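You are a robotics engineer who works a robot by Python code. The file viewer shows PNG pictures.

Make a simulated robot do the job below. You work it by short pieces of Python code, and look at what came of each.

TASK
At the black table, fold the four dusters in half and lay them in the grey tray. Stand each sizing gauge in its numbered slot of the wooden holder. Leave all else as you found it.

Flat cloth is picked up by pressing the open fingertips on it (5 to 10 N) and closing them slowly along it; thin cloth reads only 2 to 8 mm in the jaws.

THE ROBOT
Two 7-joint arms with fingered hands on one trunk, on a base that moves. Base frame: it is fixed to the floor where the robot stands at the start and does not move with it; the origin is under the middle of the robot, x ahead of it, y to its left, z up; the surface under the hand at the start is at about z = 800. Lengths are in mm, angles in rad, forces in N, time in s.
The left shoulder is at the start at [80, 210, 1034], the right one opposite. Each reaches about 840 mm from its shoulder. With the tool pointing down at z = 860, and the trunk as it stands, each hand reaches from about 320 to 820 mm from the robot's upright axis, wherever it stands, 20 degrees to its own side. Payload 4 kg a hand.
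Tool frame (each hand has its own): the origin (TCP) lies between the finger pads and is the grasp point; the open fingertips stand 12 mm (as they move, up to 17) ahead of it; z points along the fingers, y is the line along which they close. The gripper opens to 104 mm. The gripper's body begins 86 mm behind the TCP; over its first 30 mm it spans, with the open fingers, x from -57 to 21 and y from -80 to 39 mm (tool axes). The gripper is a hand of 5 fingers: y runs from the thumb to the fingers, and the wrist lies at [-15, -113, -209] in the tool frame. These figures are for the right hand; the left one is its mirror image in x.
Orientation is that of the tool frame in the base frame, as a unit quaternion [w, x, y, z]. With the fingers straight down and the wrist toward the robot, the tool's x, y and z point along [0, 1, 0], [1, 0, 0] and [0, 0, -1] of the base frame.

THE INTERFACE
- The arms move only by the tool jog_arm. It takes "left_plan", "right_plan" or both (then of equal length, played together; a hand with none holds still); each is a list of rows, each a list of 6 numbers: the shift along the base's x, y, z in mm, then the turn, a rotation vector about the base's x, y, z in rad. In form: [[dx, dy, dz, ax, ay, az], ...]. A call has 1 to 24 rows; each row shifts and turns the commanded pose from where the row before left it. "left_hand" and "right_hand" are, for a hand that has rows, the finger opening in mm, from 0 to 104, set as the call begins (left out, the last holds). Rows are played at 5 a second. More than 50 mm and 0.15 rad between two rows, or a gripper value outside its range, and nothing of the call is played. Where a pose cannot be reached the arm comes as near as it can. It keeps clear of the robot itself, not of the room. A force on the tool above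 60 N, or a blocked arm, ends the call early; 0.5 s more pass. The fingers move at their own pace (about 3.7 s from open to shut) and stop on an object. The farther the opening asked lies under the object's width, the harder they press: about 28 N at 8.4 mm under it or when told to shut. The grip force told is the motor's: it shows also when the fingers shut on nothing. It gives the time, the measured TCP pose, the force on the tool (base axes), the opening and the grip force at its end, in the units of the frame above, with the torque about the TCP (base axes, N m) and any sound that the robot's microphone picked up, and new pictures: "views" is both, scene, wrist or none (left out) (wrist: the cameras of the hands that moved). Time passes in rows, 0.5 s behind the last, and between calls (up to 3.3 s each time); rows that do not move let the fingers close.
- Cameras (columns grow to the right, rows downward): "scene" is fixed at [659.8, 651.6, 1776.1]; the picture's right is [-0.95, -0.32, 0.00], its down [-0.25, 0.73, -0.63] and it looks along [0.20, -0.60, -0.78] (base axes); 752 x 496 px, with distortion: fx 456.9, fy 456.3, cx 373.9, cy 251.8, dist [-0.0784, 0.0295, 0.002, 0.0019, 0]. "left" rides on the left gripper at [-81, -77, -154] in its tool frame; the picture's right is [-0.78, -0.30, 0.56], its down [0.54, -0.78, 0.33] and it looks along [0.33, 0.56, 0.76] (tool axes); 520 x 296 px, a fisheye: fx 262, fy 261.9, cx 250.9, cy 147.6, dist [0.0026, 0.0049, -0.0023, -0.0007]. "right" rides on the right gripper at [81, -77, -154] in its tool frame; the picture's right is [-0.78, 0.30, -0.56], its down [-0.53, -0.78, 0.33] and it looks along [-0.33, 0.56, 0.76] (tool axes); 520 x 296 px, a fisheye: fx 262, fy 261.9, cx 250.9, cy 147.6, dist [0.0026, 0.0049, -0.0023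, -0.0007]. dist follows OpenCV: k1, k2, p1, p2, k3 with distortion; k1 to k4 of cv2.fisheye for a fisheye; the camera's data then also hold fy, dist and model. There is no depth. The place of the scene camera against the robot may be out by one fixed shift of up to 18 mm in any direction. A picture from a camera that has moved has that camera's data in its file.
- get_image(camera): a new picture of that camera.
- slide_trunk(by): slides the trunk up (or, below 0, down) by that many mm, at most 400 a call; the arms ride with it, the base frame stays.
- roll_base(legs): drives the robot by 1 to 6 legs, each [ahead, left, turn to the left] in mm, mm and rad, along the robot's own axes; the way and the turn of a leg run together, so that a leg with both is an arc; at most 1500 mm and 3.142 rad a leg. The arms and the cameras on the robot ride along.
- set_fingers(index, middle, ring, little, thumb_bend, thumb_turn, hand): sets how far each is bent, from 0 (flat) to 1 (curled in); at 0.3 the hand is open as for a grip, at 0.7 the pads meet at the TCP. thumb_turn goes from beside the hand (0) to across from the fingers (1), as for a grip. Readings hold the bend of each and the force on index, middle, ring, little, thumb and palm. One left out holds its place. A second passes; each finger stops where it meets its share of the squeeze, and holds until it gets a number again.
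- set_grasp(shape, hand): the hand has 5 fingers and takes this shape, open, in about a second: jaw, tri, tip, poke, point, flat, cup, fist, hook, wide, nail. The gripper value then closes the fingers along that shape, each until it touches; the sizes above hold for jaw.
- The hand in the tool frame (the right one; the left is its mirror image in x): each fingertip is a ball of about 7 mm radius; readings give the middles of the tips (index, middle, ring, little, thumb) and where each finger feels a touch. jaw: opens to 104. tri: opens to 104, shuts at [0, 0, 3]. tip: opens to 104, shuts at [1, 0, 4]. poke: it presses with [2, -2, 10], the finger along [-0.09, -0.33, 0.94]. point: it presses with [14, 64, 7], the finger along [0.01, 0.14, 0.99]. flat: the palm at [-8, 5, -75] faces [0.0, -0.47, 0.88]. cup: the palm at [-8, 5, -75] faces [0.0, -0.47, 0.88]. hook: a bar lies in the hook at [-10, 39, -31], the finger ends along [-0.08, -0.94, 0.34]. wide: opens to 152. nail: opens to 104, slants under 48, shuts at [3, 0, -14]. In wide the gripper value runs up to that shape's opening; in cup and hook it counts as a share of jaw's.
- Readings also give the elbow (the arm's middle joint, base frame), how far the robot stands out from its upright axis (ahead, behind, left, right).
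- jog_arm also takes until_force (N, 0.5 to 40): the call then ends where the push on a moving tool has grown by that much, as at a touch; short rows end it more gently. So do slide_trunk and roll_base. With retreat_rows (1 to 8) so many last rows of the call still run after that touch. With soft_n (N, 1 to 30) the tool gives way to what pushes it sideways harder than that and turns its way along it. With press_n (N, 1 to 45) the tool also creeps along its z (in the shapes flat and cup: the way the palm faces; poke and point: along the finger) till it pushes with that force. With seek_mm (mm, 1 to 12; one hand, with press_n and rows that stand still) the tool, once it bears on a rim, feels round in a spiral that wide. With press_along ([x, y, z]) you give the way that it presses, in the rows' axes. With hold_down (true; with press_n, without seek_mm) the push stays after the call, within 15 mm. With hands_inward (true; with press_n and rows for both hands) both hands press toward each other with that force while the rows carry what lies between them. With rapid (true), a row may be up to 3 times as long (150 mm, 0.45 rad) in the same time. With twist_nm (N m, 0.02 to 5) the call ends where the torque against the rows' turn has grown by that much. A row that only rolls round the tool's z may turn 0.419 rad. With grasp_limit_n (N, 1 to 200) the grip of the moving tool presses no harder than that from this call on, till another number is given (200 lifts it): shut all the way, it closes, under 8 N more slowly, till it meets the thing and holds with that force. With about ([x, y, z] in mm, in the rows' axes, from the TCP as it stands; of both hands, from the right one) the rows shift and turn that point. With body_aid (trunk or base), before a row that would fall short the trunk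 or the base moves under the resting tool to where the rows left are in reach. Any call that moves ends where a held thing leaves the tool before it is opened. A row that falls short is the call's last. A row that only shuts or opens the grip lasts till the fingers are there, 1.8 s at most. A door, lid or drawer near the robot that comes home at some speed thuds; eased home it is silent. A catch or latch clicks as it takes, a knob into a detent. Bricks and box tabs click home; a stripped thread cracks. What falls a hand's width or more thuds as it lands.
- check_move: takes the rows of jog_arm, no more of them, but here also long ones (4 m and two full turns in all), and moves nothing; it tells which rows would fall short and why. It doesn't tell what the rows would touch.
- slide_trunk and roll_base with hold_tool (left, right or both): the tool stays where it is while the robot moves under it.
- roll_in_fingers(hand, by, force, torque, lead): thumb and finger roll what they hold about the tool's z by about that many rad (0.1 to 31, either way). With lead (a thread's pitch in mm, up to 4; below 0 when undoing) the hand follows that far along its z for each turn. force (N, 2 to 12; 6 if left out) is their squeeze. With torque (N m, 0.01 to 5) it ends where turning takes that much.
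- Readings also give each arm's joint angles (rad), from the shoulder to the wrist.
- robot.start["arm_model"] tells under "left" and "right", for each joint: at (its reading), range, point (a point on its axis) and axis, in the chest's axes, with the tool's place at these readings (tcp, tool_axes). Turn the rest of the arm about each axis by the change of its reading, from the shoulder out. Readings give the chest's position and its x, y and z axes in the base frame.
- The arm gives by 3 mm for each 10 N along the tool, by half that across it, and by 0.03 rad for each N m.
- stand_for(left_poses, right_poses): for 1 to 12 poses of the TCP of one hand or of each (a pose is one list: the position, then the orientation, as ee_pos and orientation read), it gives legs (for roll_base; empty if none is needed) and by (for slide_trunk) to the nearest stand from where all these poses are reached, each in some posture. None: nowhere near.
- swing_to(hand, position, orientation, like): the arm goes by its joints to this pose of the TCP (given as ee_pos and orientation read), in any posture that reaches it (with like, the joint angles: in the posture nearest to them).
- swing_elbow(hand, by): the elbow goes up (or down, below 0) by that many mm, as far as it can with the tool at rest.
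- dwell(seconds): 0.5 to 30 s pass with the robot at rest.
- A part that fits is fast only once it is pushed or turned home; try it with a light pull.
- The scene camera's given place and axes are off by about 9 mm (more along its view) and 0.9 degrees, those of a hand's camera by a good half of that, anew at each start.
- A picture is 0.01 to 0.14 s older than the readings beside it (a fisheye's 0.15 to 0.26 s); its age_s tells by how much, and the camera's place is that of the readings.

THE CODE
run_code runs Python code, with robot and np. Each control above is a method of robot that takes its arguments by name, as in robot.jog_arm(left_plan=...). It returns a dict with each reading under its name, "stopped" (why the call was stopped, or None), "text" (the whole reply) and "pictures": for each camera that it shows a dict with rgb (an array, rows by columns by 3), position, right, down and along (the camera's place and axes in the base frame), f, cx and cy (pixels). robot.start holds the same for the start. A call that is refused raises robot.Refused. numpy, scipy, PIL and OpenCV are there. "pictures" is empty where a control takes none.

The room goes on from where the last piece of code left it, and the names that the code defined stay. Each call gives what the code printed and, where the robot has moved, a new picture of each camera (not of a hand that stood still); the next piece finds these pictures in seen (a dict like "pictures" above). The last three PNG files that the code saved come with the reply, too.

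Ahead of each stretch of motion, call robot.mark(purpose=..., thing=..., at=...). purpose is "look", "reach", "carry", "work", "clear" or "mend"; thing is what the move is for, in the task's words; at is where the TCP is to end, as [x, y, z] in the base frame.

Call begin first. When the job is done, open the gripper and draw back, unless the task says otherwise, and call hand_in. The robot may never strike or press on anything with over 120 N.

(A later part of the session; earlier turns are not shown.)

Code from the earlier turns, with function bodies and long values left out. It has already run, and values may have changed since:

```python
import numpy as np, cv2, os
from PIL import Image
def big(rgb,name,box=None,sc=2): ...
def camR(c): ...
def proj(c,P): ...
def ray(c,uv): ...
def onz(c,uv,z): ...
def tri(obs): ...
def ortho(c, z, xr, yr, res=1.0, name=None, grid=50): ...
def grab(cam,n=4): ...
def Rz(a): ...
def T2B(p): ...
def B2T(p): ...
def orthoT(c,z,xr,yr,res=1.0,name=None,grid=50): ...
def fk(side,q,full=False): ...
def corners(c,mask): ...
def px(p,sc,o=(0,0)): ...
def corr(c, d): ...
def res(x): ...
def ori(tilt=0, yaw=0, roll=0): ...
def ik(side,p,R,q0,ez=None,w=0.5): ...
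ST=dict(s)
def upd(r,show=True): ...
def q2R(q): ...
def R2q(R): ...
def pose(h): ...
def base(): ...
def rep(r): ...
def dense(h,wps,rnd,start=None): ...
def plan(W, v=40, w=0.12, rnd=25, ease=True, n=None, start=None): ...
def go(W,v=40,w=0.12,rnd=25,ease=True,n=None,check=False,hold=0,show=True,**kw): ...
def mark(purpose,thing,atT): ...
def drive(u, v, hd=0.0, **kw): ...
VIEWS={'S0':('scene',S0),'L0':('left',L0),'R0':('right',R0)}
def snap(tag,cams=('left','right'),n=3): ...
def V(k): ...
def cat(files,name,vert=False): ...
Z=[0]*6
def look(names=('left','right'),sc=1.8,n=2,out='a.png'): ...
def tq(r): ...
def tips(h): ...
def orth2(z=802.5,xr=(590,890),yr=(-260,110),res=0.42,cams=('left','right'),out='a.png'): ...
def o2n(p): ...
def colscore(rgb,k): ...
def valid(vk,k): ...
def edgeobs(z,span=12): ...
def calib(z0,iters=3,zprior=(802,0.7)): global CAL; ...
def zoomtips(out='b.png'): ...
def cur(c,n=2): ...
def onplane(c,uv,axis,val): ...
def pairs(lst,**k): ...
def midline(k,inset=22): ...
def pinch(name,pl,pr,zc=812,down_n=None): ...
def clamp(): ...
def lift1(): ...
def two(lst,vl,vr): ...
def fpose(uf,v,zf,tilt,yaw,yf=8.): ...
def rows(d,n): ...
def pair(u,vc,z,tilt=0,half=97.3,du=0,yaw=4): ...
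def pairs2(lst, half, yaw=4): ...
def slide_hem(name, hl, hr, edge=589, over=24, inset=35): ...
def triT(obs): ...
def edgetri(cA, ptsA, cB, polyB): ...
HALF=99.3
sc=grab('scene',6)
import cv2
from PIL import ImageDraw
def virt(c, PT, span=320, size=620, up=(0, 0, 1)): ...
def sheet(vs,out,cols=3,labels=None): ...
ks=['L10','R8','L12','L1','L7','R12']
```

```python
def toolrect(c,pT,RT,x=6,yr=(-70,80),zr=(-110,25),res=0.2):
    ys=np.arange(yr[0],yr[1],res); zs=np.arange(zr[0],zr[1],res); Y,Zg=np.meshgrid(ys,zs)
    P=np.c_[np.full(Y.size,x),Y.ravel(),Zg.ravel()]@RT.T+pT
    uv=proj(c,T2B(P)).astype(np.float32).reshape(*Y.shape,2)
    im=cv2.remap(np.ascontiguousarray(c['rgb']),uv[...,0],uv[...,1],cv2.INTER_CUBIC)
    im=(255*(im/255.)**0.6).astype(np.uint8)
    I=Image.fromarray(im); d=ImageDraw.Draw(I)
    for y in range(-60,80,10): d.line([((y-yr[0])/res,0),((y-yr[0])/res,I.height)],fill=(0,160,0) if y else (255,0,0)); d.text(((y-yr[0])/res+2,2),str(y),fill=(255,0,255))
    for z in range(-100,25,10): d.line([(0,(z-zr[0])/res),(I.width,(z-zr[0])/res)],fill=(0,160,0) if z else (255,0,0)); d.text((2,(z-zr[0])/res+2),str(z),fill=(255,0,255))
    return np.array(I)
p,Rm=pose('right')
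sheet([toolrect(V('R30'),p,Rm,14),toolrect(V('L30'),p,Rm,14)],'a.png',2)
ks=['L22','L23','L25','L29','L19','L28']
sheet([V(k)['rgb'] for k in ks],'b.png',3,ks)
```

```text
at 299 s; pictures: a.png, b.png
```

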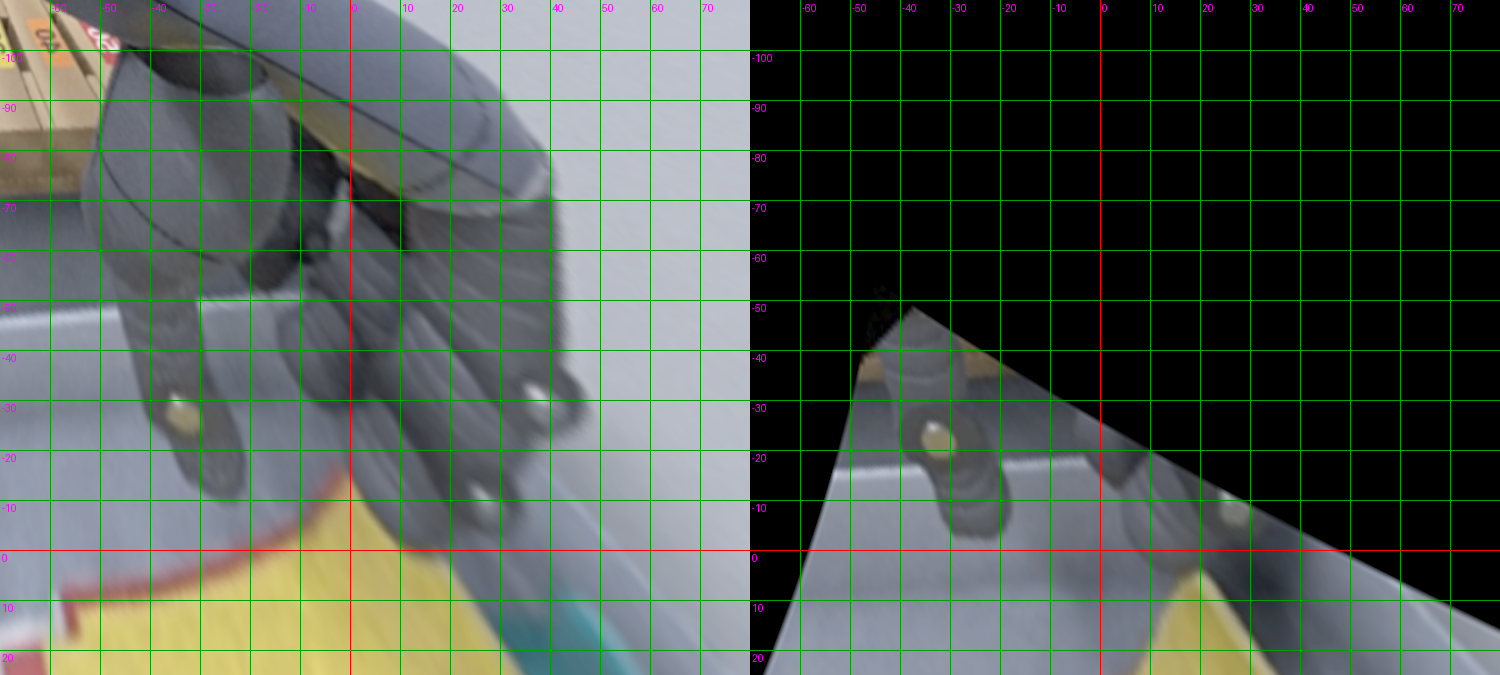

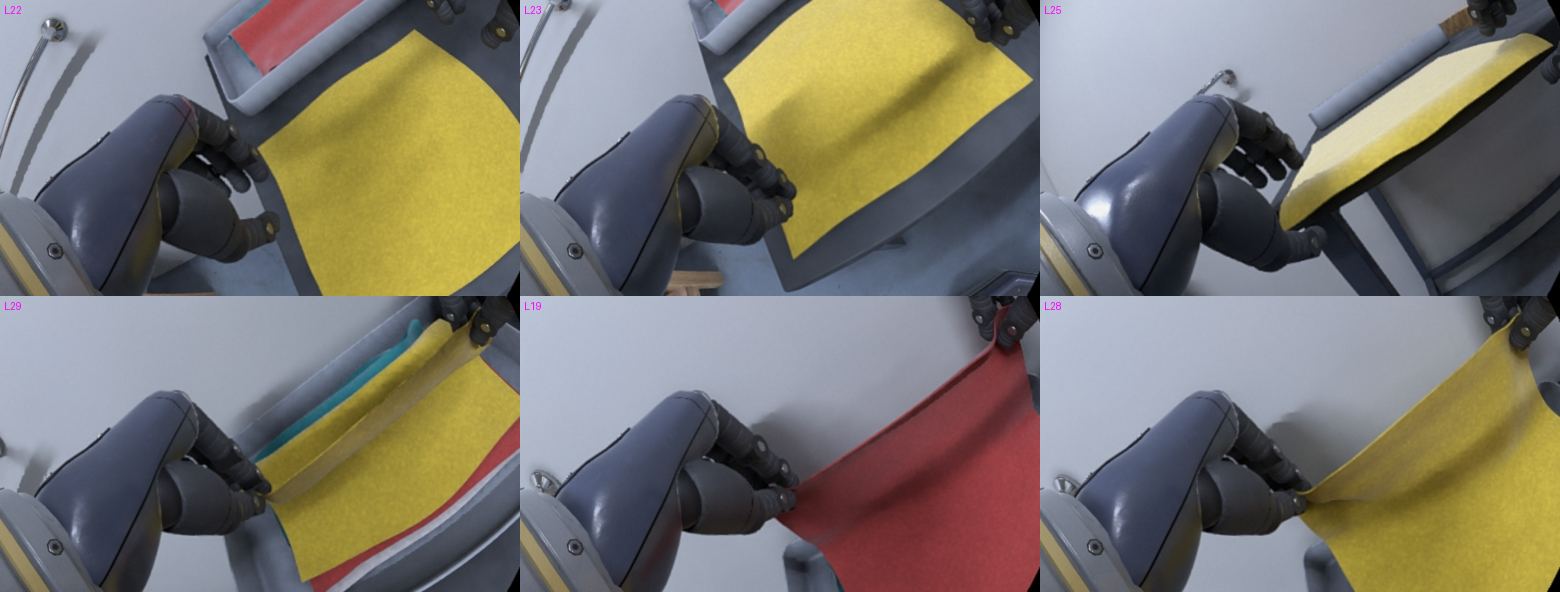

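```python
P0=triT([(V('L22'),(53,29)),(V('L25'),(188,76)),(V('L19'),(23,189))]); print(P0)
ks=['L22','L25','L19','L30','L21','L23']
vs=[virt(V(k),P0[0],120,400) for k in ks]
sheet([v['rgb'] for v in vs],'a.png',3,ks)
orthoT(cur('scene',4),800.5,(1040,1200),(-260,560),0.5,'_1.png')
orthoT(V('L10'),800.5,(1040,1200),(-260,560),0.5,'_2.png')
orthoT(V('R11'),800.5,(1040,1200),(-260,560),0.5,'_3.png')
sheet([np.array(Image.open(f'_{i}.png').convert('RGB')) for i in(1,2,3)],'b.png',1)
```

```text
(array([1136.8, 1051.3, 1071.4]), [array([-1.5, -1.2]), array([-0., -0.]), array([2.4, 2.4])])
at 299 s; pictures: _2.png, _3.png, b.png
```

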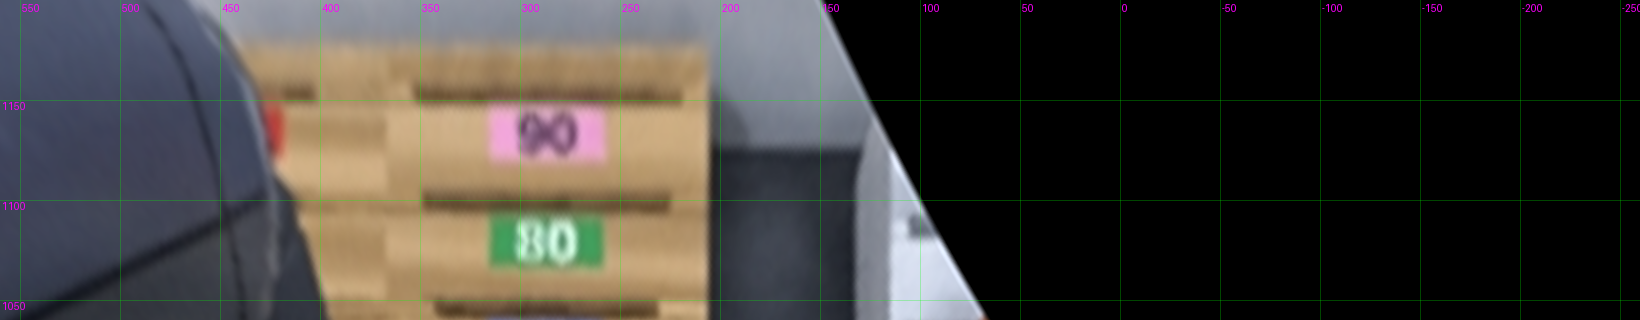

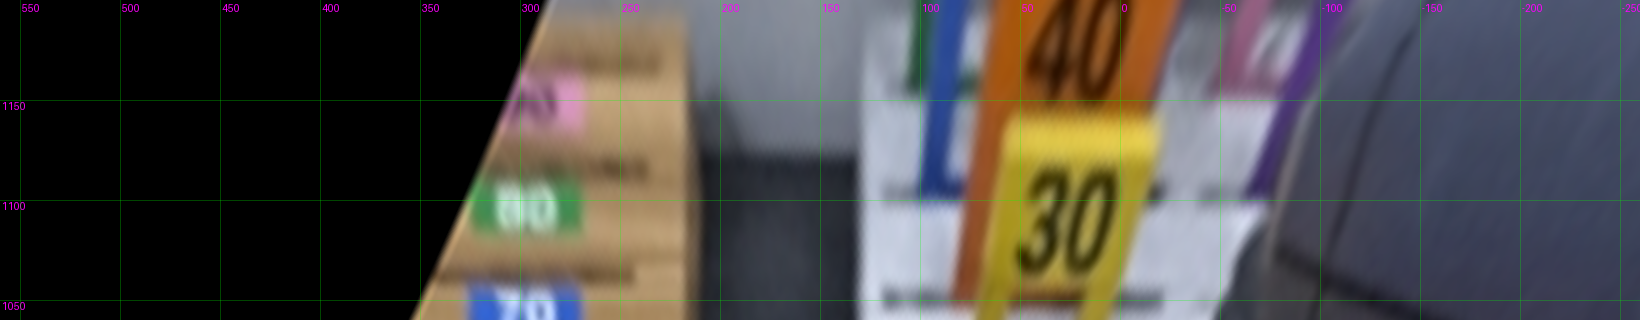

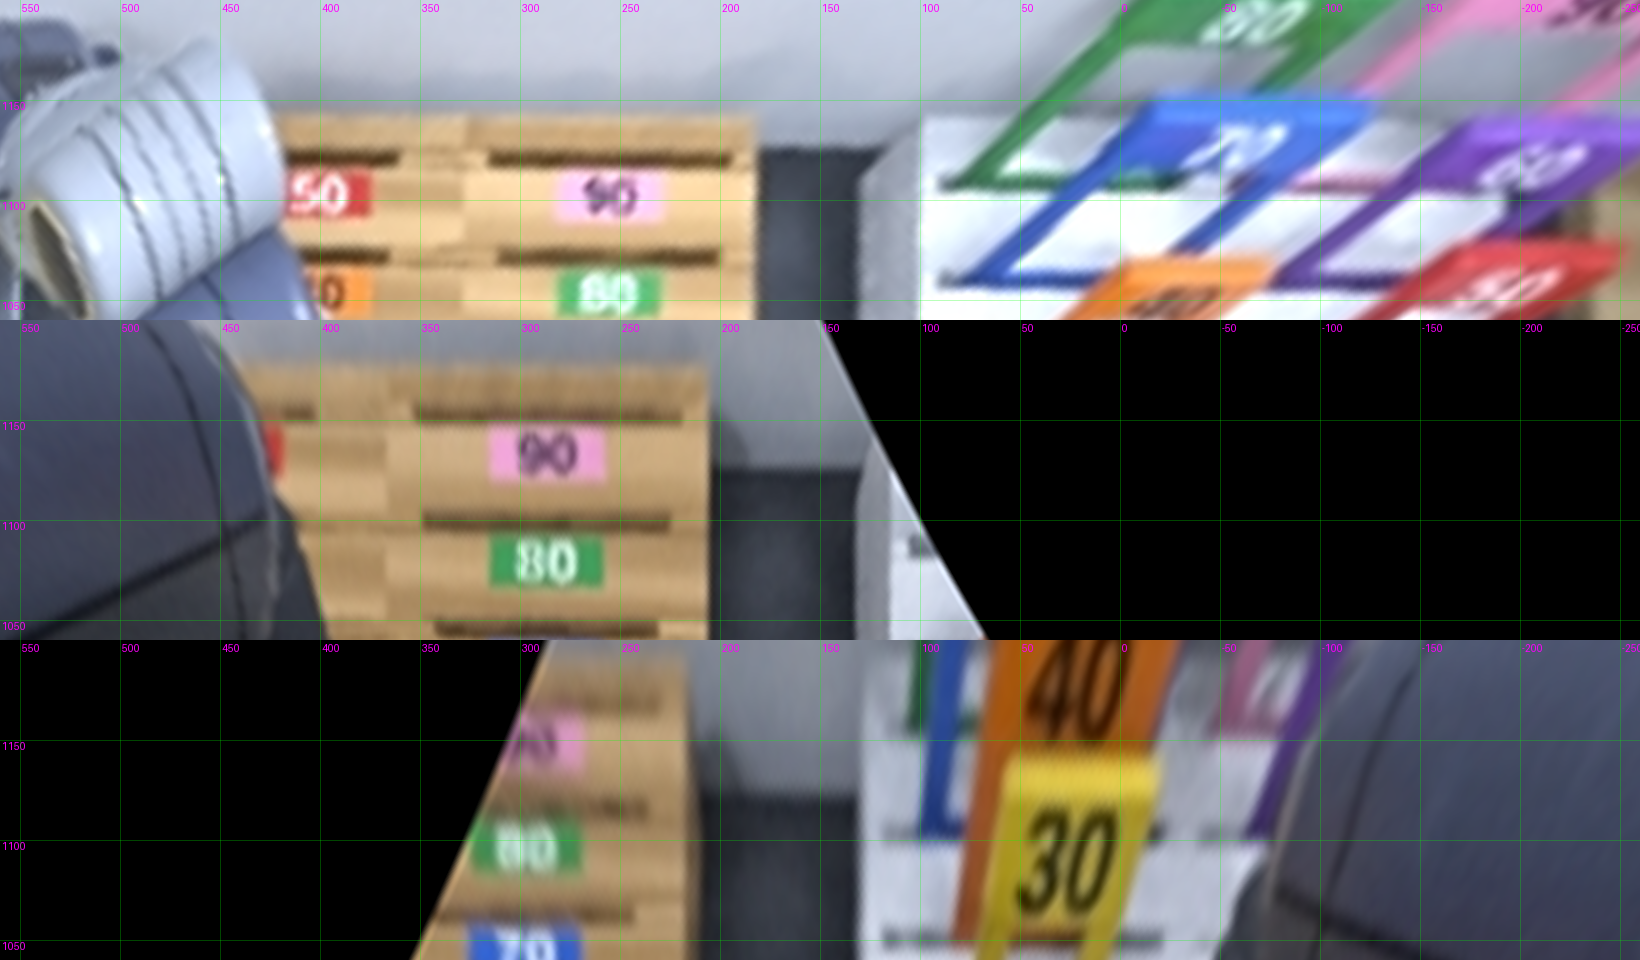

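```python
sc=cur('scene',6)
P=onplane(sc,(414,73),0,1135)[0]; print(P)
ks=[k for k in VIEWS if (lambda uv,s:0<uv[0]<s[1] and 0<uv[1]<s[0])(proj(V(k),T2B(P))[0],V(k)['rgb'].shape)]; print(ks)
ks=[k for k in ks if k!='S0'][:11]
vs=[virt(sc,P+[0,0,30],200,400)]+[virt(V(k),P+[0,0,30],200,400) for k in ks]
sheet([v['rgb'] for v in vs],'b.png',4,['S']+ks)
ks=['L22','L25','L19','L30','L21','L23']
vs2=[virt(V(k),P0[0],120,400) for k in ks]
sheet([v['rgb'] for v in vs2],'a.png',3,ks)
```

```text
[1135.         -308.25485527 1007.22366614]
['S0', 'R0', 'R2', 'R3', 'R4', 'R5', 'R6', 'R7', 'R8', 'R9', 'R10', 'R11', 'R12', 'R13', 'R14', 'R15', 'R16', 'R17', 'R18', 'R20', 'R21', 'R22', 'R23', 'R24', 'R25', 'R26', 'R27', 'R29', 'R30']
at 299 s; pictures: b.png, a.png
```

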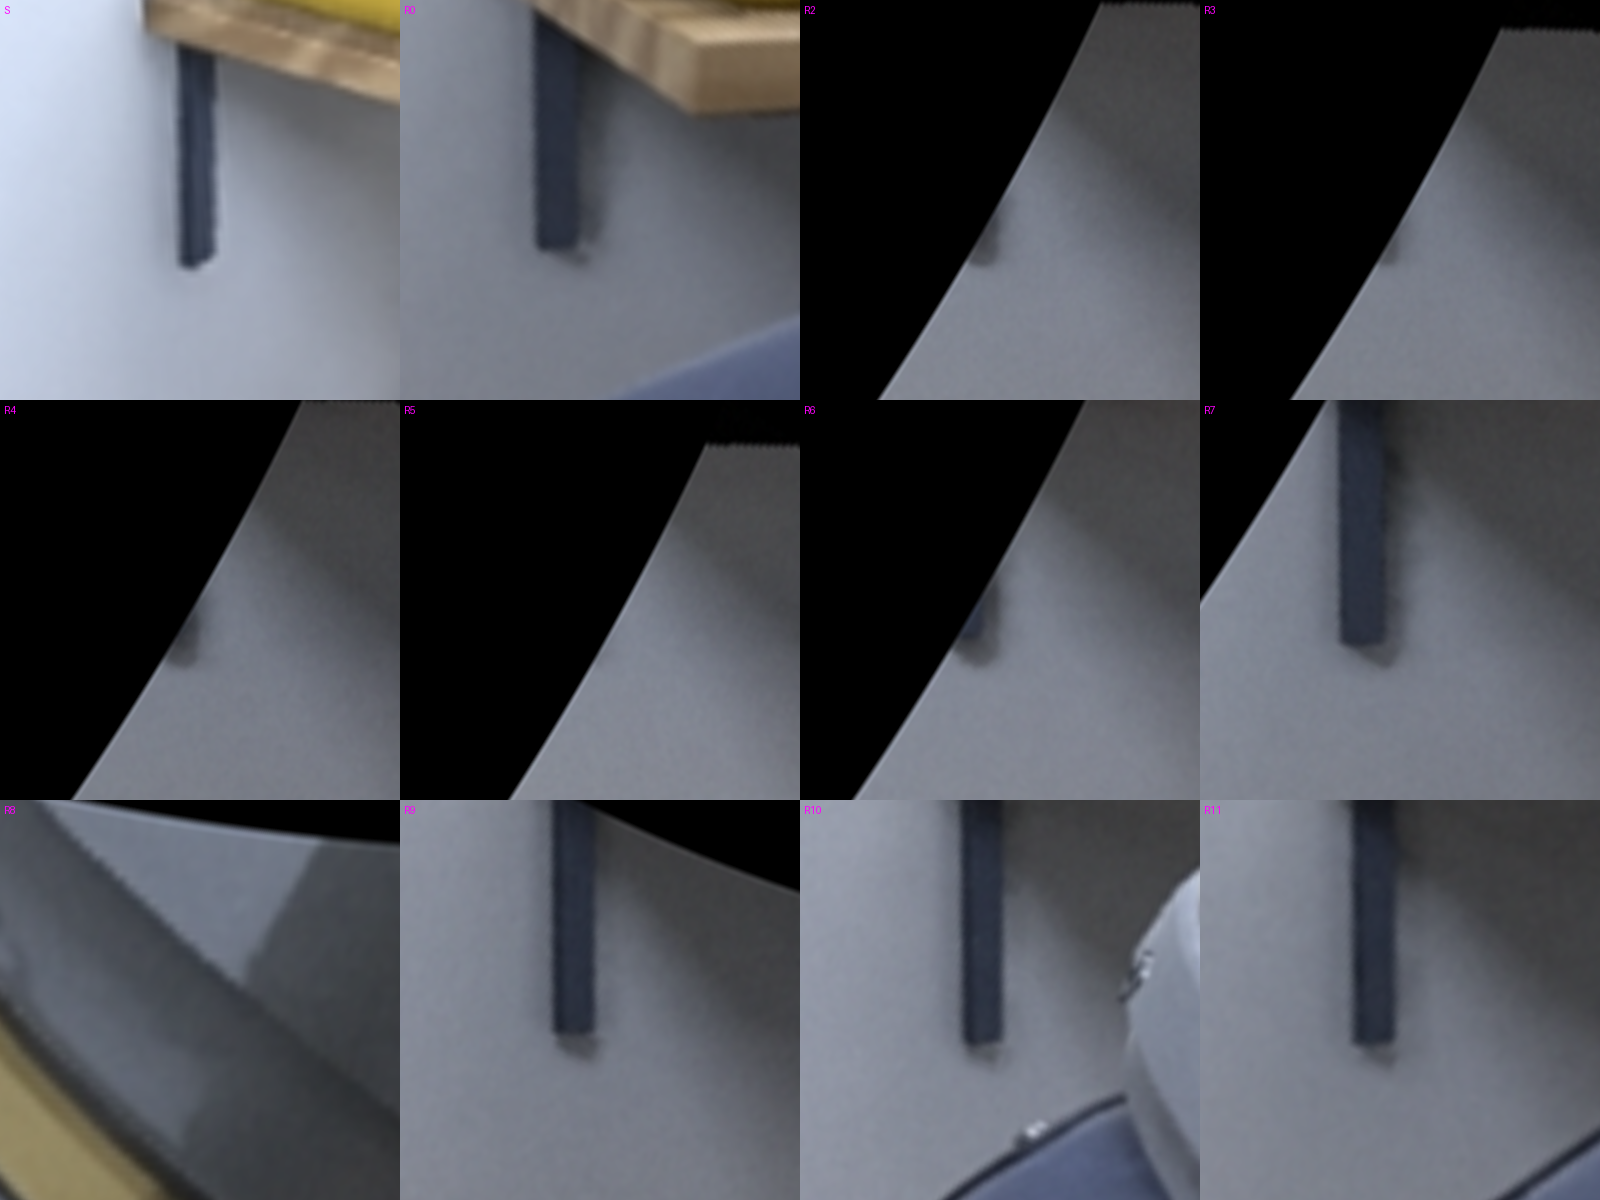

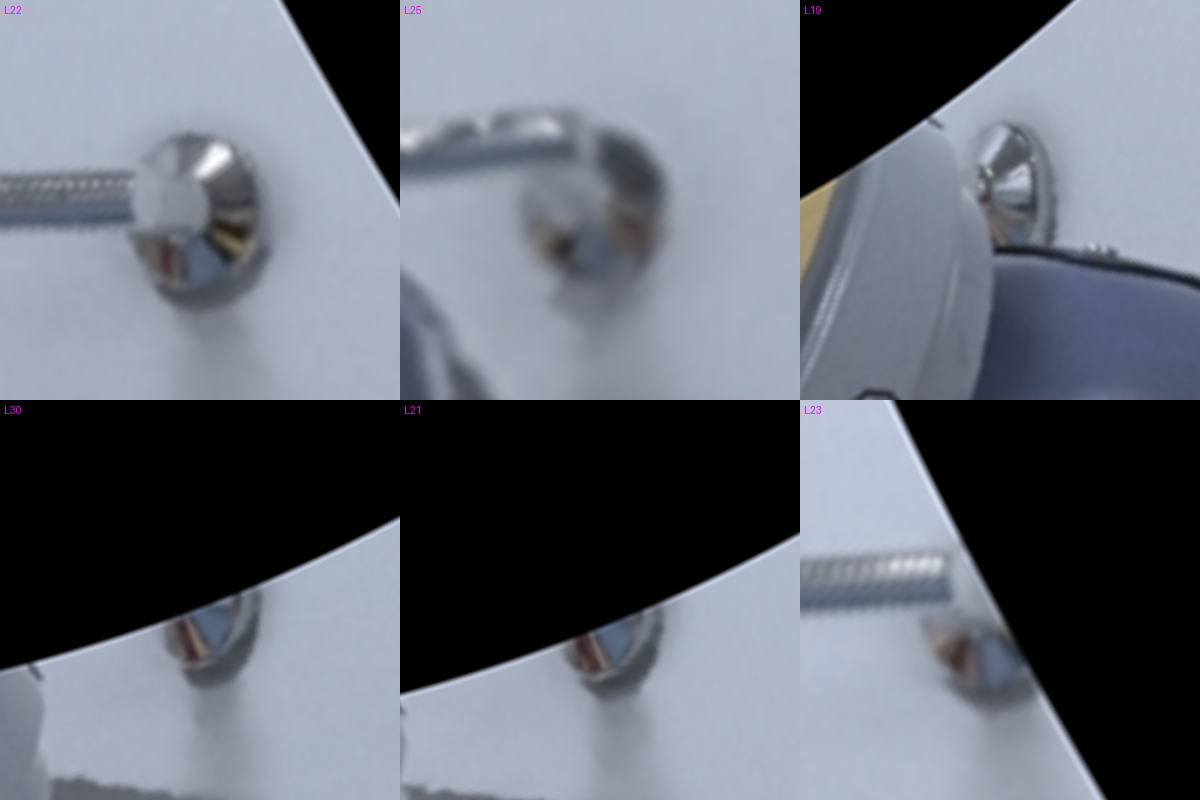

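```python
print(triT([(vs[0],(201,265)),(vs[1],(160,249)),(vs[7],(165,244)),(vs[9],(177,233)),(vs[10],(186,243)),(vs[11],(175,243))]))
print(triT([(vs2[0],(196,211)),(vs2[1],(194,205)),(vs2[2],(208,200))]))
```

```text
(array([1119.3, -282.1, 1019.4]), [array([-2.6, -3.9]), array([-3.6, -1.6]), array([-3.1, -0.7]), array([6. , 4.2]), array([0.8, 0.7]), array([1.6, 0.9])])
(array([1141.2, 1054.5, 1070.5]), [array([ 1.2, -7.1]), array([0.2, 2.7]), array([-1.6,  4.5])])
at 299 s; pictures: none, as the robot has not moved
```

```python
def chest(pT,RT,bu,bv,cz=1156): return np.array(pT)-[bu+3,bv-2,cz],RT
q0=np.array(ST['right_joint angles'])
print(fk('right',q0)[0],chest(*pose('right'),*base()[:2])[0])
for bu,bv in((380,360),(380,330),(400,340)):
    print(bu,bv)
    for P,t in(([1088,-75,930],10),([1088,-75,1000],10),([947,-75,860],0),([1088,60,930],10),([1093,275,935],10),([950,275,900],0),([1093,410,895],10),([1093,410,960],10),([950,410,865],0),([950,410,960],0)):
        q,e,el=ik('right',*chest(P,ori(t),bu,bv),q0,w=0.3)
        print('  ',P,t,np.round(q,2),round(e,1),np.round(el+[bu,bv,1156]))
ql=np.array(ST['left_joint angles'])
for roll in(-50,50):
    R_=ori(0,0,roll); print(roll,np.round(R_,2))
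RO=ori(0,0,-50)
for P in([1050,600,915],[1040,620,930]):
    q,e,el=ik('left',*chest(P,RO,380,345),ql,w=0.3); print(P,np.round(q,2),round(e,1),np.round(el+[380,345,1156]))
```

```text
[ 667.8084138   -76.63031139 -242.88214303] [ 669.03593151  -78.71806962 -247.1       ]
380 360
   [1088, -75, 930] 10 [ 0.69  1.16 -0.61  0.79  0.79 -1.04 -0.28] 0.0 [ 658.  -28. 1023.]
   [1088, -75, 1000] 10 [ 0.68  1.28 -0.58  0.8   0.79 -1.16 -0.24] 0.0 [ 671.  -34. 1056.]
   [947, -75, 860] 0 [ 0.99  0.83 -0.71  1.31  0.7  -1.32 -0.23] 0.0 [563. -32. 944.]
   [1088, 60, 930] 10 [ 0.58  1.07 -0.76  1.09  0.59 -1.11  0.13] 0.0 [664.   0. 999.]
   [1093, 275, 935] 10 [ 0.17  1.13 -0.86  1.05  0.35 -1.19  0.61] 0.0 [ 717.   92. 1018.]
   [950, 275, 900] 0 [ 0.33  0.88 -0.94  1.58  0.33 -1.57  0.7 ] 0.0 [665.  64. 958.]
   [1093, 410, 895] 10 [-0.19  1.2  -0.92  0.71  0.25 -1.08  0.86] 0.0 [ 731.  187. 1038.]
   [1093, 410, 960] 10 [-0.18  1.31 -0.89  0.75  0.31 -1.2   0.8 ] 0.0 [ 742.  187. 1066.]
   [950, 410, 865] 0 [-0.05  0.96 -0.96  1.28  0.24 -1.5   0.96] 0.0 [697. 148. 975.]
   [950, 410, 960] 0 [-0.08  1.15 -0.89  1.32  0.36 -1.68  0.92] 0.0 [ 726.  158. 1022.]
380 330
   [1088, -75, 930] 10 [ 0.68  1.13 -0.65  0.88  0.75 -1.05 -0.18] 0.0 [ 656.  -53. 1014.]
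   [1088, -75, 1000] 10 [ 0.66  1.25 -0.61  0.89  0.76 -1.18 -0.15] 0.0 [ 672.  -59. 1048.]
   [947, -75, 860] 0 [ 0.97  0.8  -0.74  1.38  0.65 -1.33 -0.15] 0.0 [563. -55. 937.]
   [1088, 60, 930] 10 [ 0.54  1.06 -0.78  1.12  0.55 -1.12  0.21] 0.0 [669. -21. 998.]
   [1093, 275, 935] 10 [ 0.1   1.15 -0.87  1.01  0.33 -1.19  0.67] 0.0 [ 724.   80. 1024.]
   [950, 275, 900] 0 [ 0.24  0.91 -0.94  1.53  0.31 -1.58  0.76] 0.0 [677.  51. 964.]
   [1093, 410, 895] 10 [-0.28  1.25 -0.93  0.59  0.26 -1.05  0.89] 0.0 [ 732.  184. 1051.]
   [1093, 410, 960] 10 [-0.27  1.35 -0.9   0.63  0.31 -1.16  0.83] 0.0 [ 741.  184. 1079.]
   [950, 410, 865] 0 [-0.15  1.   -0.96  1.2   0.24 -1.48  1.  ] 0.0 [703. 141. 985.]
   [950, 410, 960] 0 [-0.17  1.18 -0.89  1.23  0.35 -1.67  0.95] 0.0 [ 729.  151. 1032.]
400 340
   [1088, -75, 930] 10 [ 0.74  1.09 -0.65  0.98  0.75 -1.09 -0.19] 0.0 [ 661.  -51. 1003.]
   [1088, -75, 1000] 10 [ 0.72  1.21 -0.6   0.98  0.76 -1.23 -0.15] 0.0 [ 678.  -58. 1037.]
   [947, -75, 860] 0 [ 1.02  0.76 -0.73  1.44  0.66 -1.36 -0.19] 0.0 [568. -43. 929.]
   [1088, 60, 930] 10 [ 0.6   1.01 -0.78  1.22  0.55 -1.16  0.2 ] 0.0 [674. -19. 987.]
   [1093, 275, 935] 10 [ 0.16  1.1  -0.88  1.14  0.31 -1.25  0.67] 0.0 [ 734.   76. 1010.]
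   [950, 275, 900] 0 [ 0.29  0.86 -0.96  1.63  0.3  -1.62  0.76] 0.0 [684.  52. 954.]
   [1093, 410, 895] 10 [-0.21  1.18 -0.93  0.78  0.22 -1.14  0.91] 0.0 [ 748.  172. 1033.]
   [1093, 410, 960] 10 [-0.2   1.29 -0.9   0.81  0.28 -1.25  0.85] 0.0 [ 759.  174. 1061.]
   [950, 410, 865] 0 [-0.1   0.95 -0.97  1.31  0.22 -1.54  1.02] 0.0 [716. 139. 974.]
   [950, 410, 960] 0 [-0.13  1.14 -0.9   1.35  0.34 -1.73  0.97] 0.0 [ 745.  151. 1021.]
-50 [[ 0.    1.    0.  ]
 [ 0.64  0.   -0.77]
 [-0.77  0.   -0.64]]
50 [[ 0.    1.    0.  ]
 [ 0.64  0.    0.77]
 [ 0.77  0.   -0.64]]
[1050, 600, 915] [ 0.69  1.02 -0.7   0.81  1.49 -1.15 -0.04] 0.0 [641. 724. 987.]
[1040, 620, 930] [ 0.73  1.04 -0.69  0.83  1.49 -1.21 -0.03] 0.0 [635. 734. 990.]
at 299 s; pictures: none, as the robot has not moved
```

```python
mark('reach','sizing gauges',[1055,280,909])
r=drive(383,360)
snap('31',n=6)
look()
orth2(838,(890,1130),(190,510),0.36,out='b.png')
```

```text
t 302.0 stopped: None base [3.81700e+02 3.53253e+02 6.00000e-03]
  left [1042.5  480.2  908. ] rot [ 0.1 -2.2 -3.5] F [-1.   2.4  0.8] gap 22.8 grip 0.0 ff [0.0, 0.1, 0.0, 0.1, 0.1, 0.0] q [ 0.46  1.27 -1.3   1.25  0.76 -1.18  0.7 ] elb [ 707.  710. 1062.]
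  right [1056.3  280.3  908.5] rot [-0.1 -2.   4.7] F [-0.1 -1.1  1.3] gap 22.8 grip 0.0 ff [0.0, 0.1, 0.1, 0.0, 0.1, 0.1] q [ 0.2   1.09 -0.87  1.14  0.44 -1.31  0.53] elb [ 716.   81. 1005.]
at 302 s; pictures: scene, right, left, a.png, b.png
```

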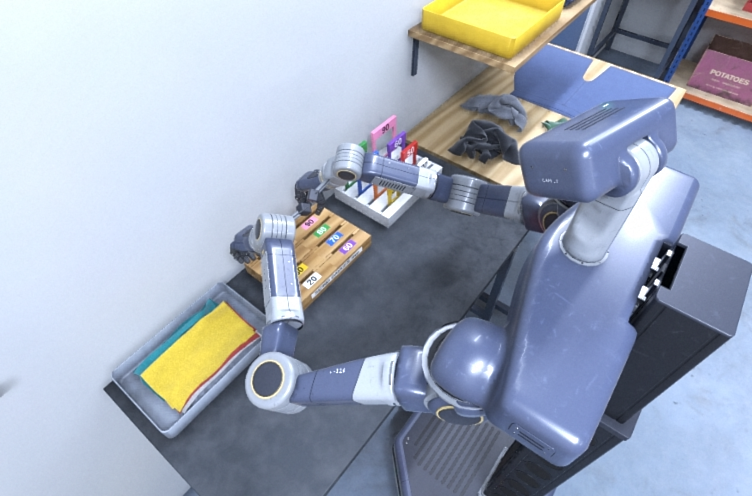

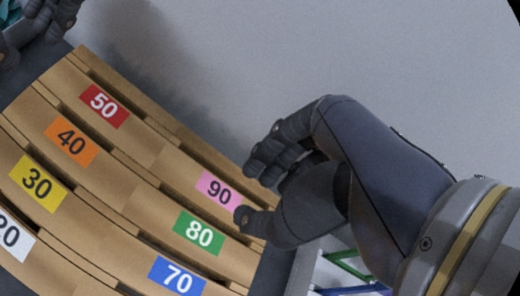

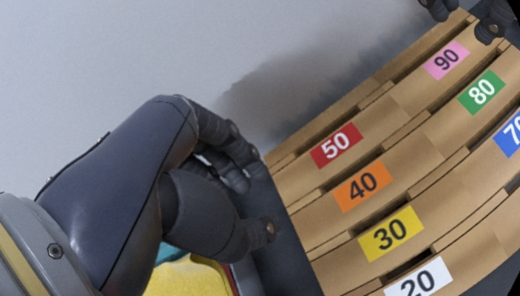

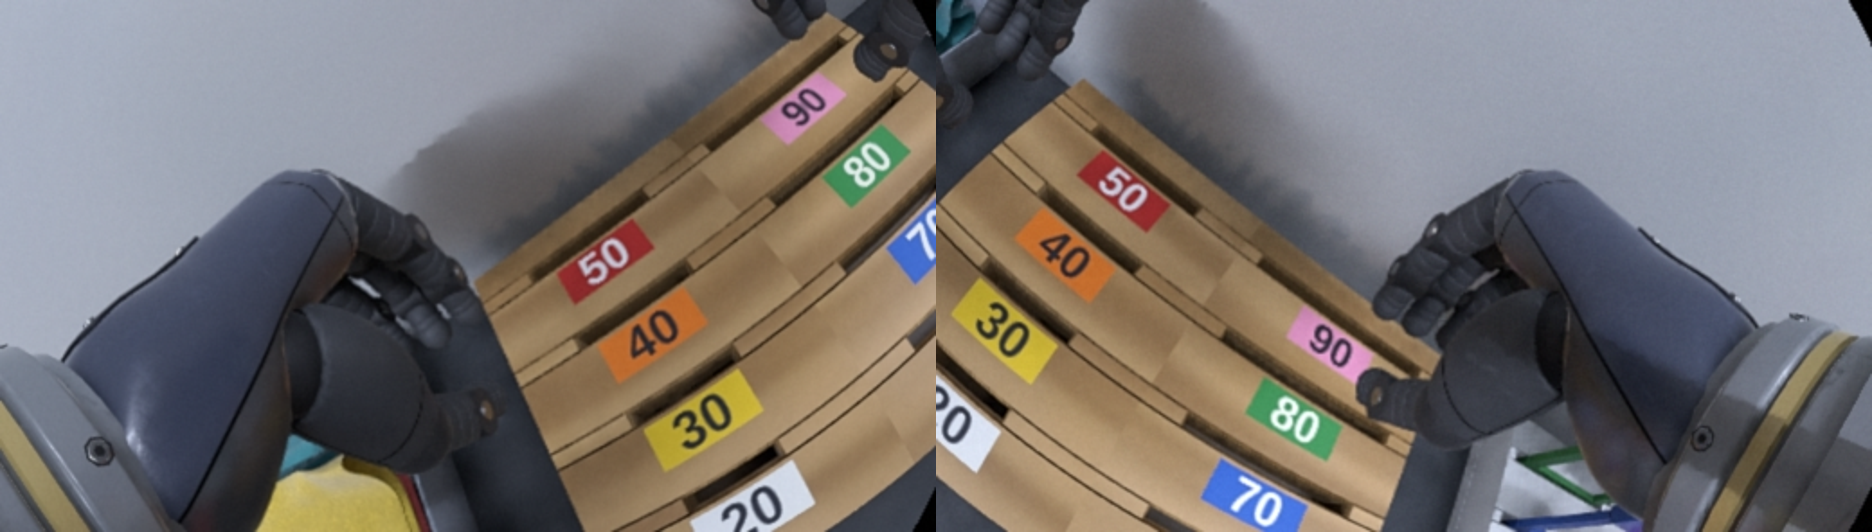

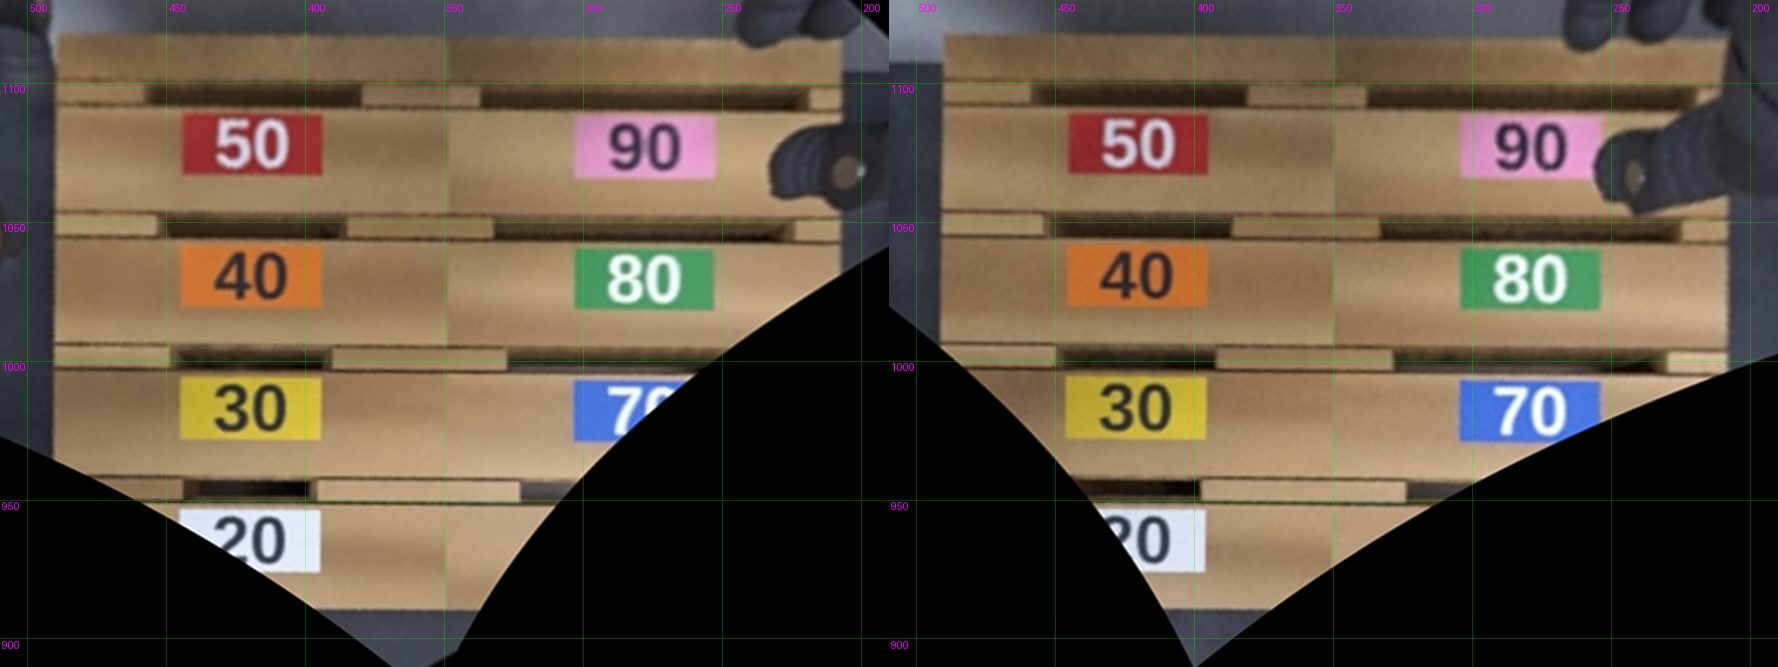

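```python
from scipy.ndimage import map_coordinates, gaussian_filter, gaussian_filter1d
def samp(c,PT,order=3):
    uv=proj(c,T2B(PT.reshape(-1,3))); h,w=c['rgb'].shape[:2]
    ok=(uv[:,0]>1)&(uv[:,0]<w-2)&(uv[:,1]>1)&(uv[:,1]<h-2)
    im=c['rgb'].astype(float)
    o=np.stack([map_coordinates(im[...,k],[uv[:,1],uv[:,0]],order=order,mode='nearest') for k in range(3)],-1)
    return o.reshape(*PT.shape[:-1],3),ok.reshape(PT.shape[:-1])
def patch(c,u,v,z,du,dv,res=0.25):
    U,Vv=np.meshgrid(np.arange(u+du,u-du-1e-6,-res),np.arange(v+dv,v-dv-1e-6,-res),indexing='ij')
    o,ok=samp(c,np.stack([U,Vv,np.full_like(U,z)],-1)); return o,ok,U[:,0],Vv[0]
LAB={20:(935.3,420.5),30:(983,420),40:(1030.5,420),50:(1078,419.5),60:(934.5,279),70:(982,279),80:(1029.5,278.5),90:(1077,278.5)}
def edge1(prof,x,x0,win=5):
    # place of the strongest colour step near x0
    g=np.linalg.norm(gaussian_filter1d(prof,2,axis=0,order=1),axis=1); m=np.abs(x-x0)<win
    i=np.where(m)[0][np.argmax(g[m])]; w=np.clip(g-0.5*g[i],0,None)*(np.abs(x-x[i])<3)
    return (w*x).sum()/w.sum(),g[i]
def labelpos(c,N,z=838):
    u,v=LAB[N]; o,ok,U,Vv=patch(c,u,v,z,20,34)
    if not ok.all(): return None
    pu=o[:,(np.abs(Vv-v)>16.5)&(np.abs(Vv-v)<21)].mean(1); pv=o[np.abs(U-u)<7].mean(0)
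    a,b=edge1(pu,U,u-11.2,4),edge1(pu,U,u+11.2,2.5); l,r_=edge1(pv,Vv,v+25.2,4),edge1(pv,Vv,v-25.2,4)
    return a[0],b[0],(l[0]+r_[0])/2,l[0]-r_[0],min(a[1],l[1],r_[1])
for k in['L31','R31','L10','L9','R17','R18','R26','R27','R29','R30','R21','L12','R12','L16','S0']:
    for N in LAB:
        m=labelpos(V(k),N)
        if m and abs(m[3]-50.4)<1.5 and m[4]>1.2: print(k,N,np.round(m,1),np.round([m[0]+11.2-LAB[N][0],m[2]-LAB[N][1]],1))
```

```text
L31 30 [972.  996.2 419.9  50.7   8. ] [ 0.2 -0.1]
L31 40 [1019.6 1043.9  419.6   50.6    5.3] [ 0.3 -0.4]
L31 50 [1067.2 1091.5  419.3   50.2    6.8] [ 0.4 -0.2]
L31 80 [1018.7 1042.8  278.2   50.1    8.8] [ 0.4 -0.3]
L31 90 [1065.8 1089.9  277.9   50.6    5.6] [ 0.  -0.6]
R31 40 [1019.8 1044.1  420.8   50.6    5.3] [0.5 0.8]
R31 50 [1067.4 1091.5  420.3   50.1    6.8] [0.6 0.8]
R31 80 [1018.7 1042.9  279.2   50.3    9.3] [0.4 0.7]
R31 90 [1065.8 1090.   279.7   49.     6.4] [0.  1.2]
L10 60 [925.5 949.1 282.8  50.2   5.5] [2.2 3.8]
L10 70 [973.4 996.3 282.5  50.3   7.3] [2.6 3.5]
L10 80 [1020.7 1044.   282.2   49.7    4.5] [2.4 3.7]
L10 90 [1066.7 1091.   281.8   50.4    4. ] [0.9 3.3]
L9 70 [973.  996.4 284.7  50.2   1.4] [2.2 5.7]
R17 30 [972.7 996.4 419.5  50.9   3.4] [ 0.9 -0.5]
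R17 40 [1020.1 1044.1  419.6   50.6    2.1] [ 0.8 -0.4]
R17 80 [1019.7 1043.7  278.1   50.5    3.6] [ 1.4 -0.4]
R17 90 [1065.5 1090.1  277.5   51.3    2.5] [-0.3 -1. ]
R18 50 [1067.6 1091.9  418.1   50.3    3.9] [ 0.8 -1.4]
R26 40 [1019.7 1043.8  418.7   51.5    2.1] [ 0.4 -1.3]
R27 50 [1067.4 1092.1  418.7   49.     3.1] [ 0.6 -0.8]
R30 40 [1020.  1044.7  416.1   51.3    2.2] [ 0.7 -3.9]
L12 50 [1070.  1091.8  422.2   49.5    3.1] [3.2 2.7]
L12 70 [974.  996.2 281.9  50.    4.1] [3.2 2.9]
L12 80 [1021.8 1043.5  281.4   49.5    2.3] [3.5 2.9]
L12 90 [1067.2 1090.8  281.3   50.5    2.3] [1.4 2.8]
R12 30 [967.2 996.4 421.7  50.4   4.5] [-4.6  1.7]
R12 40 [1015.6 1043.5  421.4   50.2    1.7] [-3.7  1.4]
R12 50 [1067.5 1086.7  420.6   49.     3.6] [0.7 1.1]
R12 70 [971.4 996.  281.6  49.7   4.1] [0.6 2.6]
R12 80 [1020.5 1042.4  281.2   49.3    2.6] [2.2 2.7]
R12 90 [1064.3 1089.3  281.1   50.3    2.6] [-1.5  2.6]
L16 30 [975.2 997.7 421.   50.9   2.6] [3.4 1. ]
L16 40 [1017.5 1044.8  420.7   50.9    1.6] [-1.8  0.7]
L16 50 [1070.9 1091.6  420.4   49.1    3.9] [4.1 0.9]
L16 70 [974.8 996.2 280.1  49.9   4.3] [4.  1.1]
L16 80 [1022.6 1043.5  279.7   49.3    2.6] [4.3 1.2]
L16 90 [1068.  1091.4  279.5   50.9    2.4] [2.2 1. ]
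S0 50 [1065.3 1090.   417.8   49.2    5.6] [-1.5 -1.7]
S0 60 [923.8 947.9 279.3  49.3   5.3] [0.5 0.3]
S0 80 [1017.9 1041.7  278.3   49.1    5. ] [-0.4 -0.2]
at 302 s; pictures: none, as the robot has not moved
```

```python
def gam(a,g=0.6): return (255*(np.clip(a,0,255)/255.)**g).astype(np.uint8)
def gridim(o,U,Vv,step=5,g=0.6):
    I=Image.fromarray(gam(o,g)); d=ImageDraw.Draw(I); ru=U[0]-U[1]
    for u in np.arange(np.ceil(U[-1]/step)*step,U[0],step):
        y=(U[0]-u)/ru; d.line([(0,y),(14,y)],fill=(0,255,0)); d.line([(I.width-14,y),(I.width,y)],fill=(0,255,0)); d.text((16,y-5),'%d'%u,fill=(255,0,255))
    for v in np.arange(np.ceil(Vv[-1]/10)*10,Vv[0],10):
        x=(Vv[0]-v)/ru; d.line([(x,0),(x,12)],fill=(0,255,0)); d.text((x+2,0),'%d'%v,fill=(255,0,255))
    return np.array(I)
ims=[]
for (u,v) in((954,420),(1001,420),(1096,420)):
    for k in('L31','R31'):
        o,ok,U,Vv=patch(V(k),u,v,838,13,46,0.1); ims.append(gridim(o,U,Vv))
sheet(ims,'a.png',2)
for k in('L31','R31'):
  for row,u in enumerate((953.5,1001,1048.5,1096)):
    for v in(470,365,345 if row>1 else 335):
        o,ok,U,Vv=patch(V(k),u,v,838,9,6,0.1)
        if not ok.all(): continue
        p=o.mean((1,2)); p=gaussian_filter1d(p,2)
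        hi=U>u; lo=U<u
        print(k,row,v,round(U[hi][np.argmin(p[hi])],1),round(U[lo][np.argmin(p[lo])],1))
```

```text
L31 0 365 957.8 949.0
L31 0 335 957.6 948.7
L31 1 470 1006.2 997.2
L31 1 365 1005.2 996.4
L31 1 335 1005.1 996.2
L31 2 470 1053.7 1044.7
L31 2 365 1052.6 1044.1
L31 2 345 1052.6 1043.9
L31 3 470 1101.4 1092.4
L31 3 365 1100.2 1091.6
L31 3 345 1100.4 1091.4
R31 0 365 957.8 949.0
R31 0 335 957.5 948.7
R31 1 365 1005.3 996.5
R31 1 335 1005.1 996.3
R31 2 470 1053.9 1044.9
R31 2 365 1052.7 1044.2
R31 2 345 1052.7 1043.9
R31 3 470 1101.3 1092.5
R31 3 365 1100.2 1091.6
R31 3 345 1100.5 1091.4
at 302 s; pictures: a.png
```

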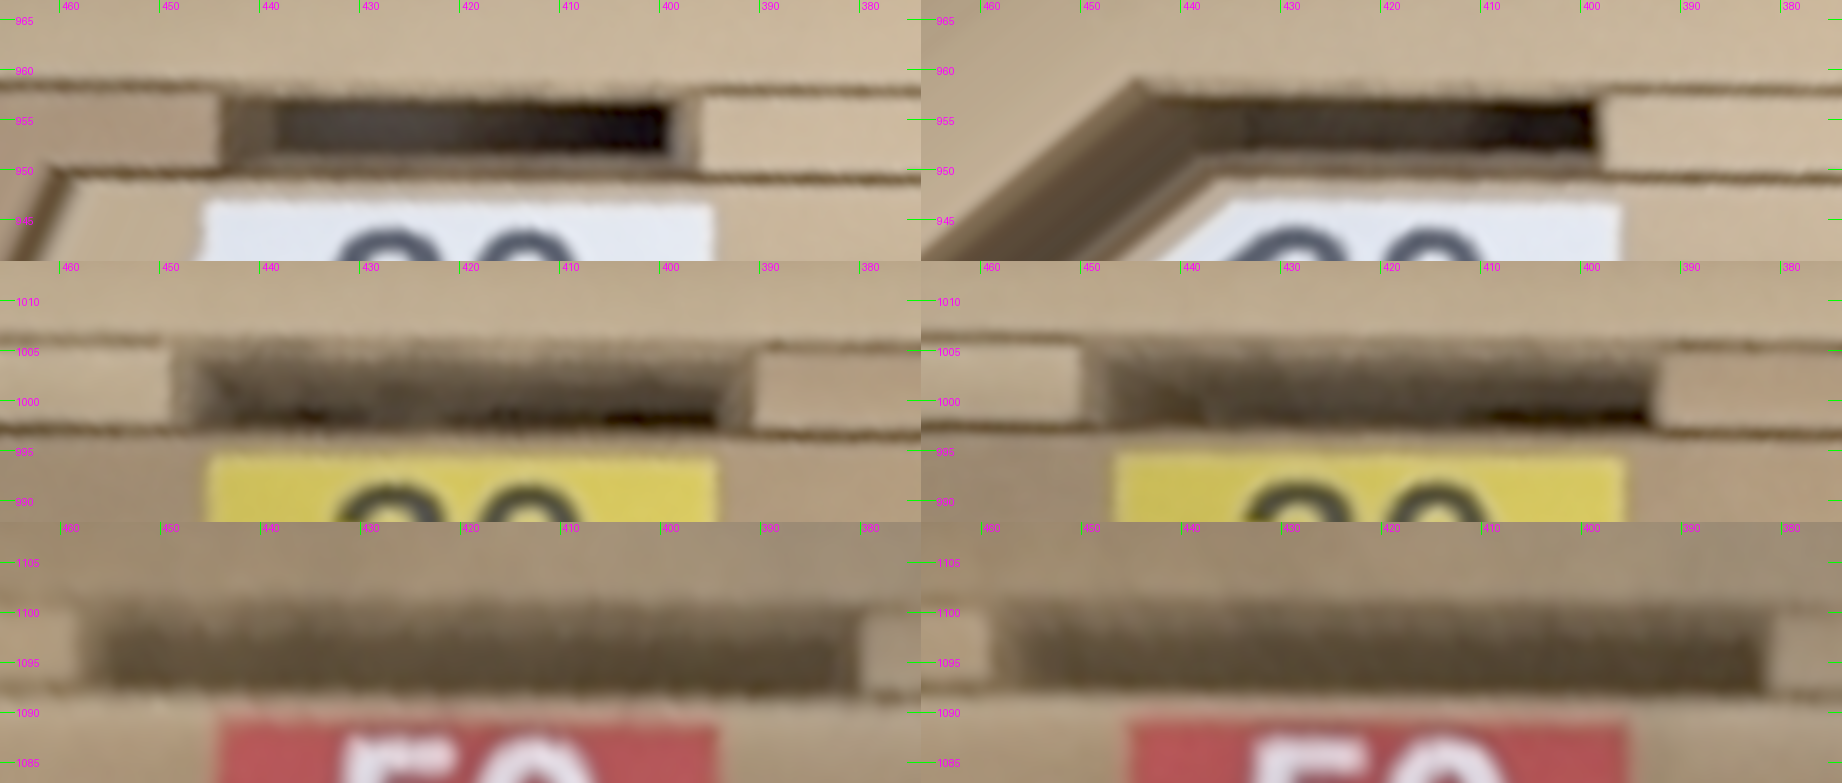

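```python
SLOT={}
for row,(a,b) in enumerate(zip((20,30,40,50),(60,70,80,90))):
    u=953.4+47.5*row
    SLOT[a]=np.array([u+0.5,421.1-0.3*row,838.]); SLOT[b]=np.array([u-0.77,279.7-0.3*row,838.])
SYAW=-0.52
def camat(h,pT,RT):
    # the hand camera for a planned tool pose
    c=V('L31' if h=='left' else 'R31'); p0,R0_=POSE31[h]; M=RT@R0_.T; c2=dict(c)
    c2['position']=T2B(np.array(pT)+M@(B2T(c['position'])-p0))
    for k in('right','down','along'): c2[k]=T2B(M@B2T(c[k]))
    return c2
POSE31={h:pose(h) for h in('left','right')}
for P,ro,t in(([1025,580,915],-55,0),([1030,575,905],-60,0),([1040,580,915],-55,-5)):
    c=camat('left',P,ori(t,0,ro)); print(P,ro,t,np.round(B2T(c['position'])))
    for N in(20,50,60,90): print('  ',N,np.round(proj(c,T2B(SLOT[N]))[0]),np.round(proj(c,T2B(SLOT[N]+[0,0,N+60]))[0]))
mark('reach','sizing gauge 30',[950,60,900])
r=upd(robot.set_grasp(shape='tip',hand='right'))
print(ST['right_fingertips'],ST['right_bend'])
look(('right',))
```

```text
[1025, 580, 915] -55 0 [ 953.  660. 1063.]
   20 [374. 261.] [425. 232.]
   50 [327. 163.] [375. 104.]
   60 [429. 231.] [490. 188.]
   90 [387. 158.] [446.  93.]
[1030, 575, 905] -60 0 [ 958.  667. 1045.]
   20 [368. 268.] [423. 239.]
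   50 [321. 168.] [375. 109.]
   60 [419. 240.] [483. 198.]
   90 [379. 166.] [441. 104.]
[1040, 580, 915] -55 -5 [ 981.  664. 1066.]
   20 [375. 260.] [426. 235.]
   50 [325. 162.] [377. 105.]
   60 [425. 226.] [487. 186.]
   90 [383. 152.] [445.  90.]
t 302.9 stopped: None base [3.81734e+02 3.53159e+02 8.00000e-03]
  left [1042.3  481.   908.1] rot [ 0.1 -2.2 -3.5] F [-0.2  2.   1. ] gap 22.8 grip 0.0 ff [0.1, 0.1, 0.1, 0.1, 0.0, 0.1] q [ 0.46  1.27 -1.3   1.25  0.76 -1.18  0.7 ] elb [ 707.  710. 1062.]
  right [1056.1  281.2  908.8] rot [-0.1 -2.   4.7] F [ 0.5 -1.5  2.5] gap 98.7 grip 0.0 ff [0.0, 0.1, 0.0, 0.1, 0.1, 0.0] q [ 0.2   1.09 -0.87  1.14  0.44 -1.31  0.53] elb [ 716.   81. 1005.]
[[1.3, 57.9, 1.6], [-9.0, -3.5, -44.6], [-25.0, -7.3, -51.0], [-36.1, -9.3, -57.4], [0.2, -59.4, 2.1]] [0.31, 0.91, 0.92, 0.93, 0.33, 0.98]
at 303 s; pictures: scene, right, a.png
```

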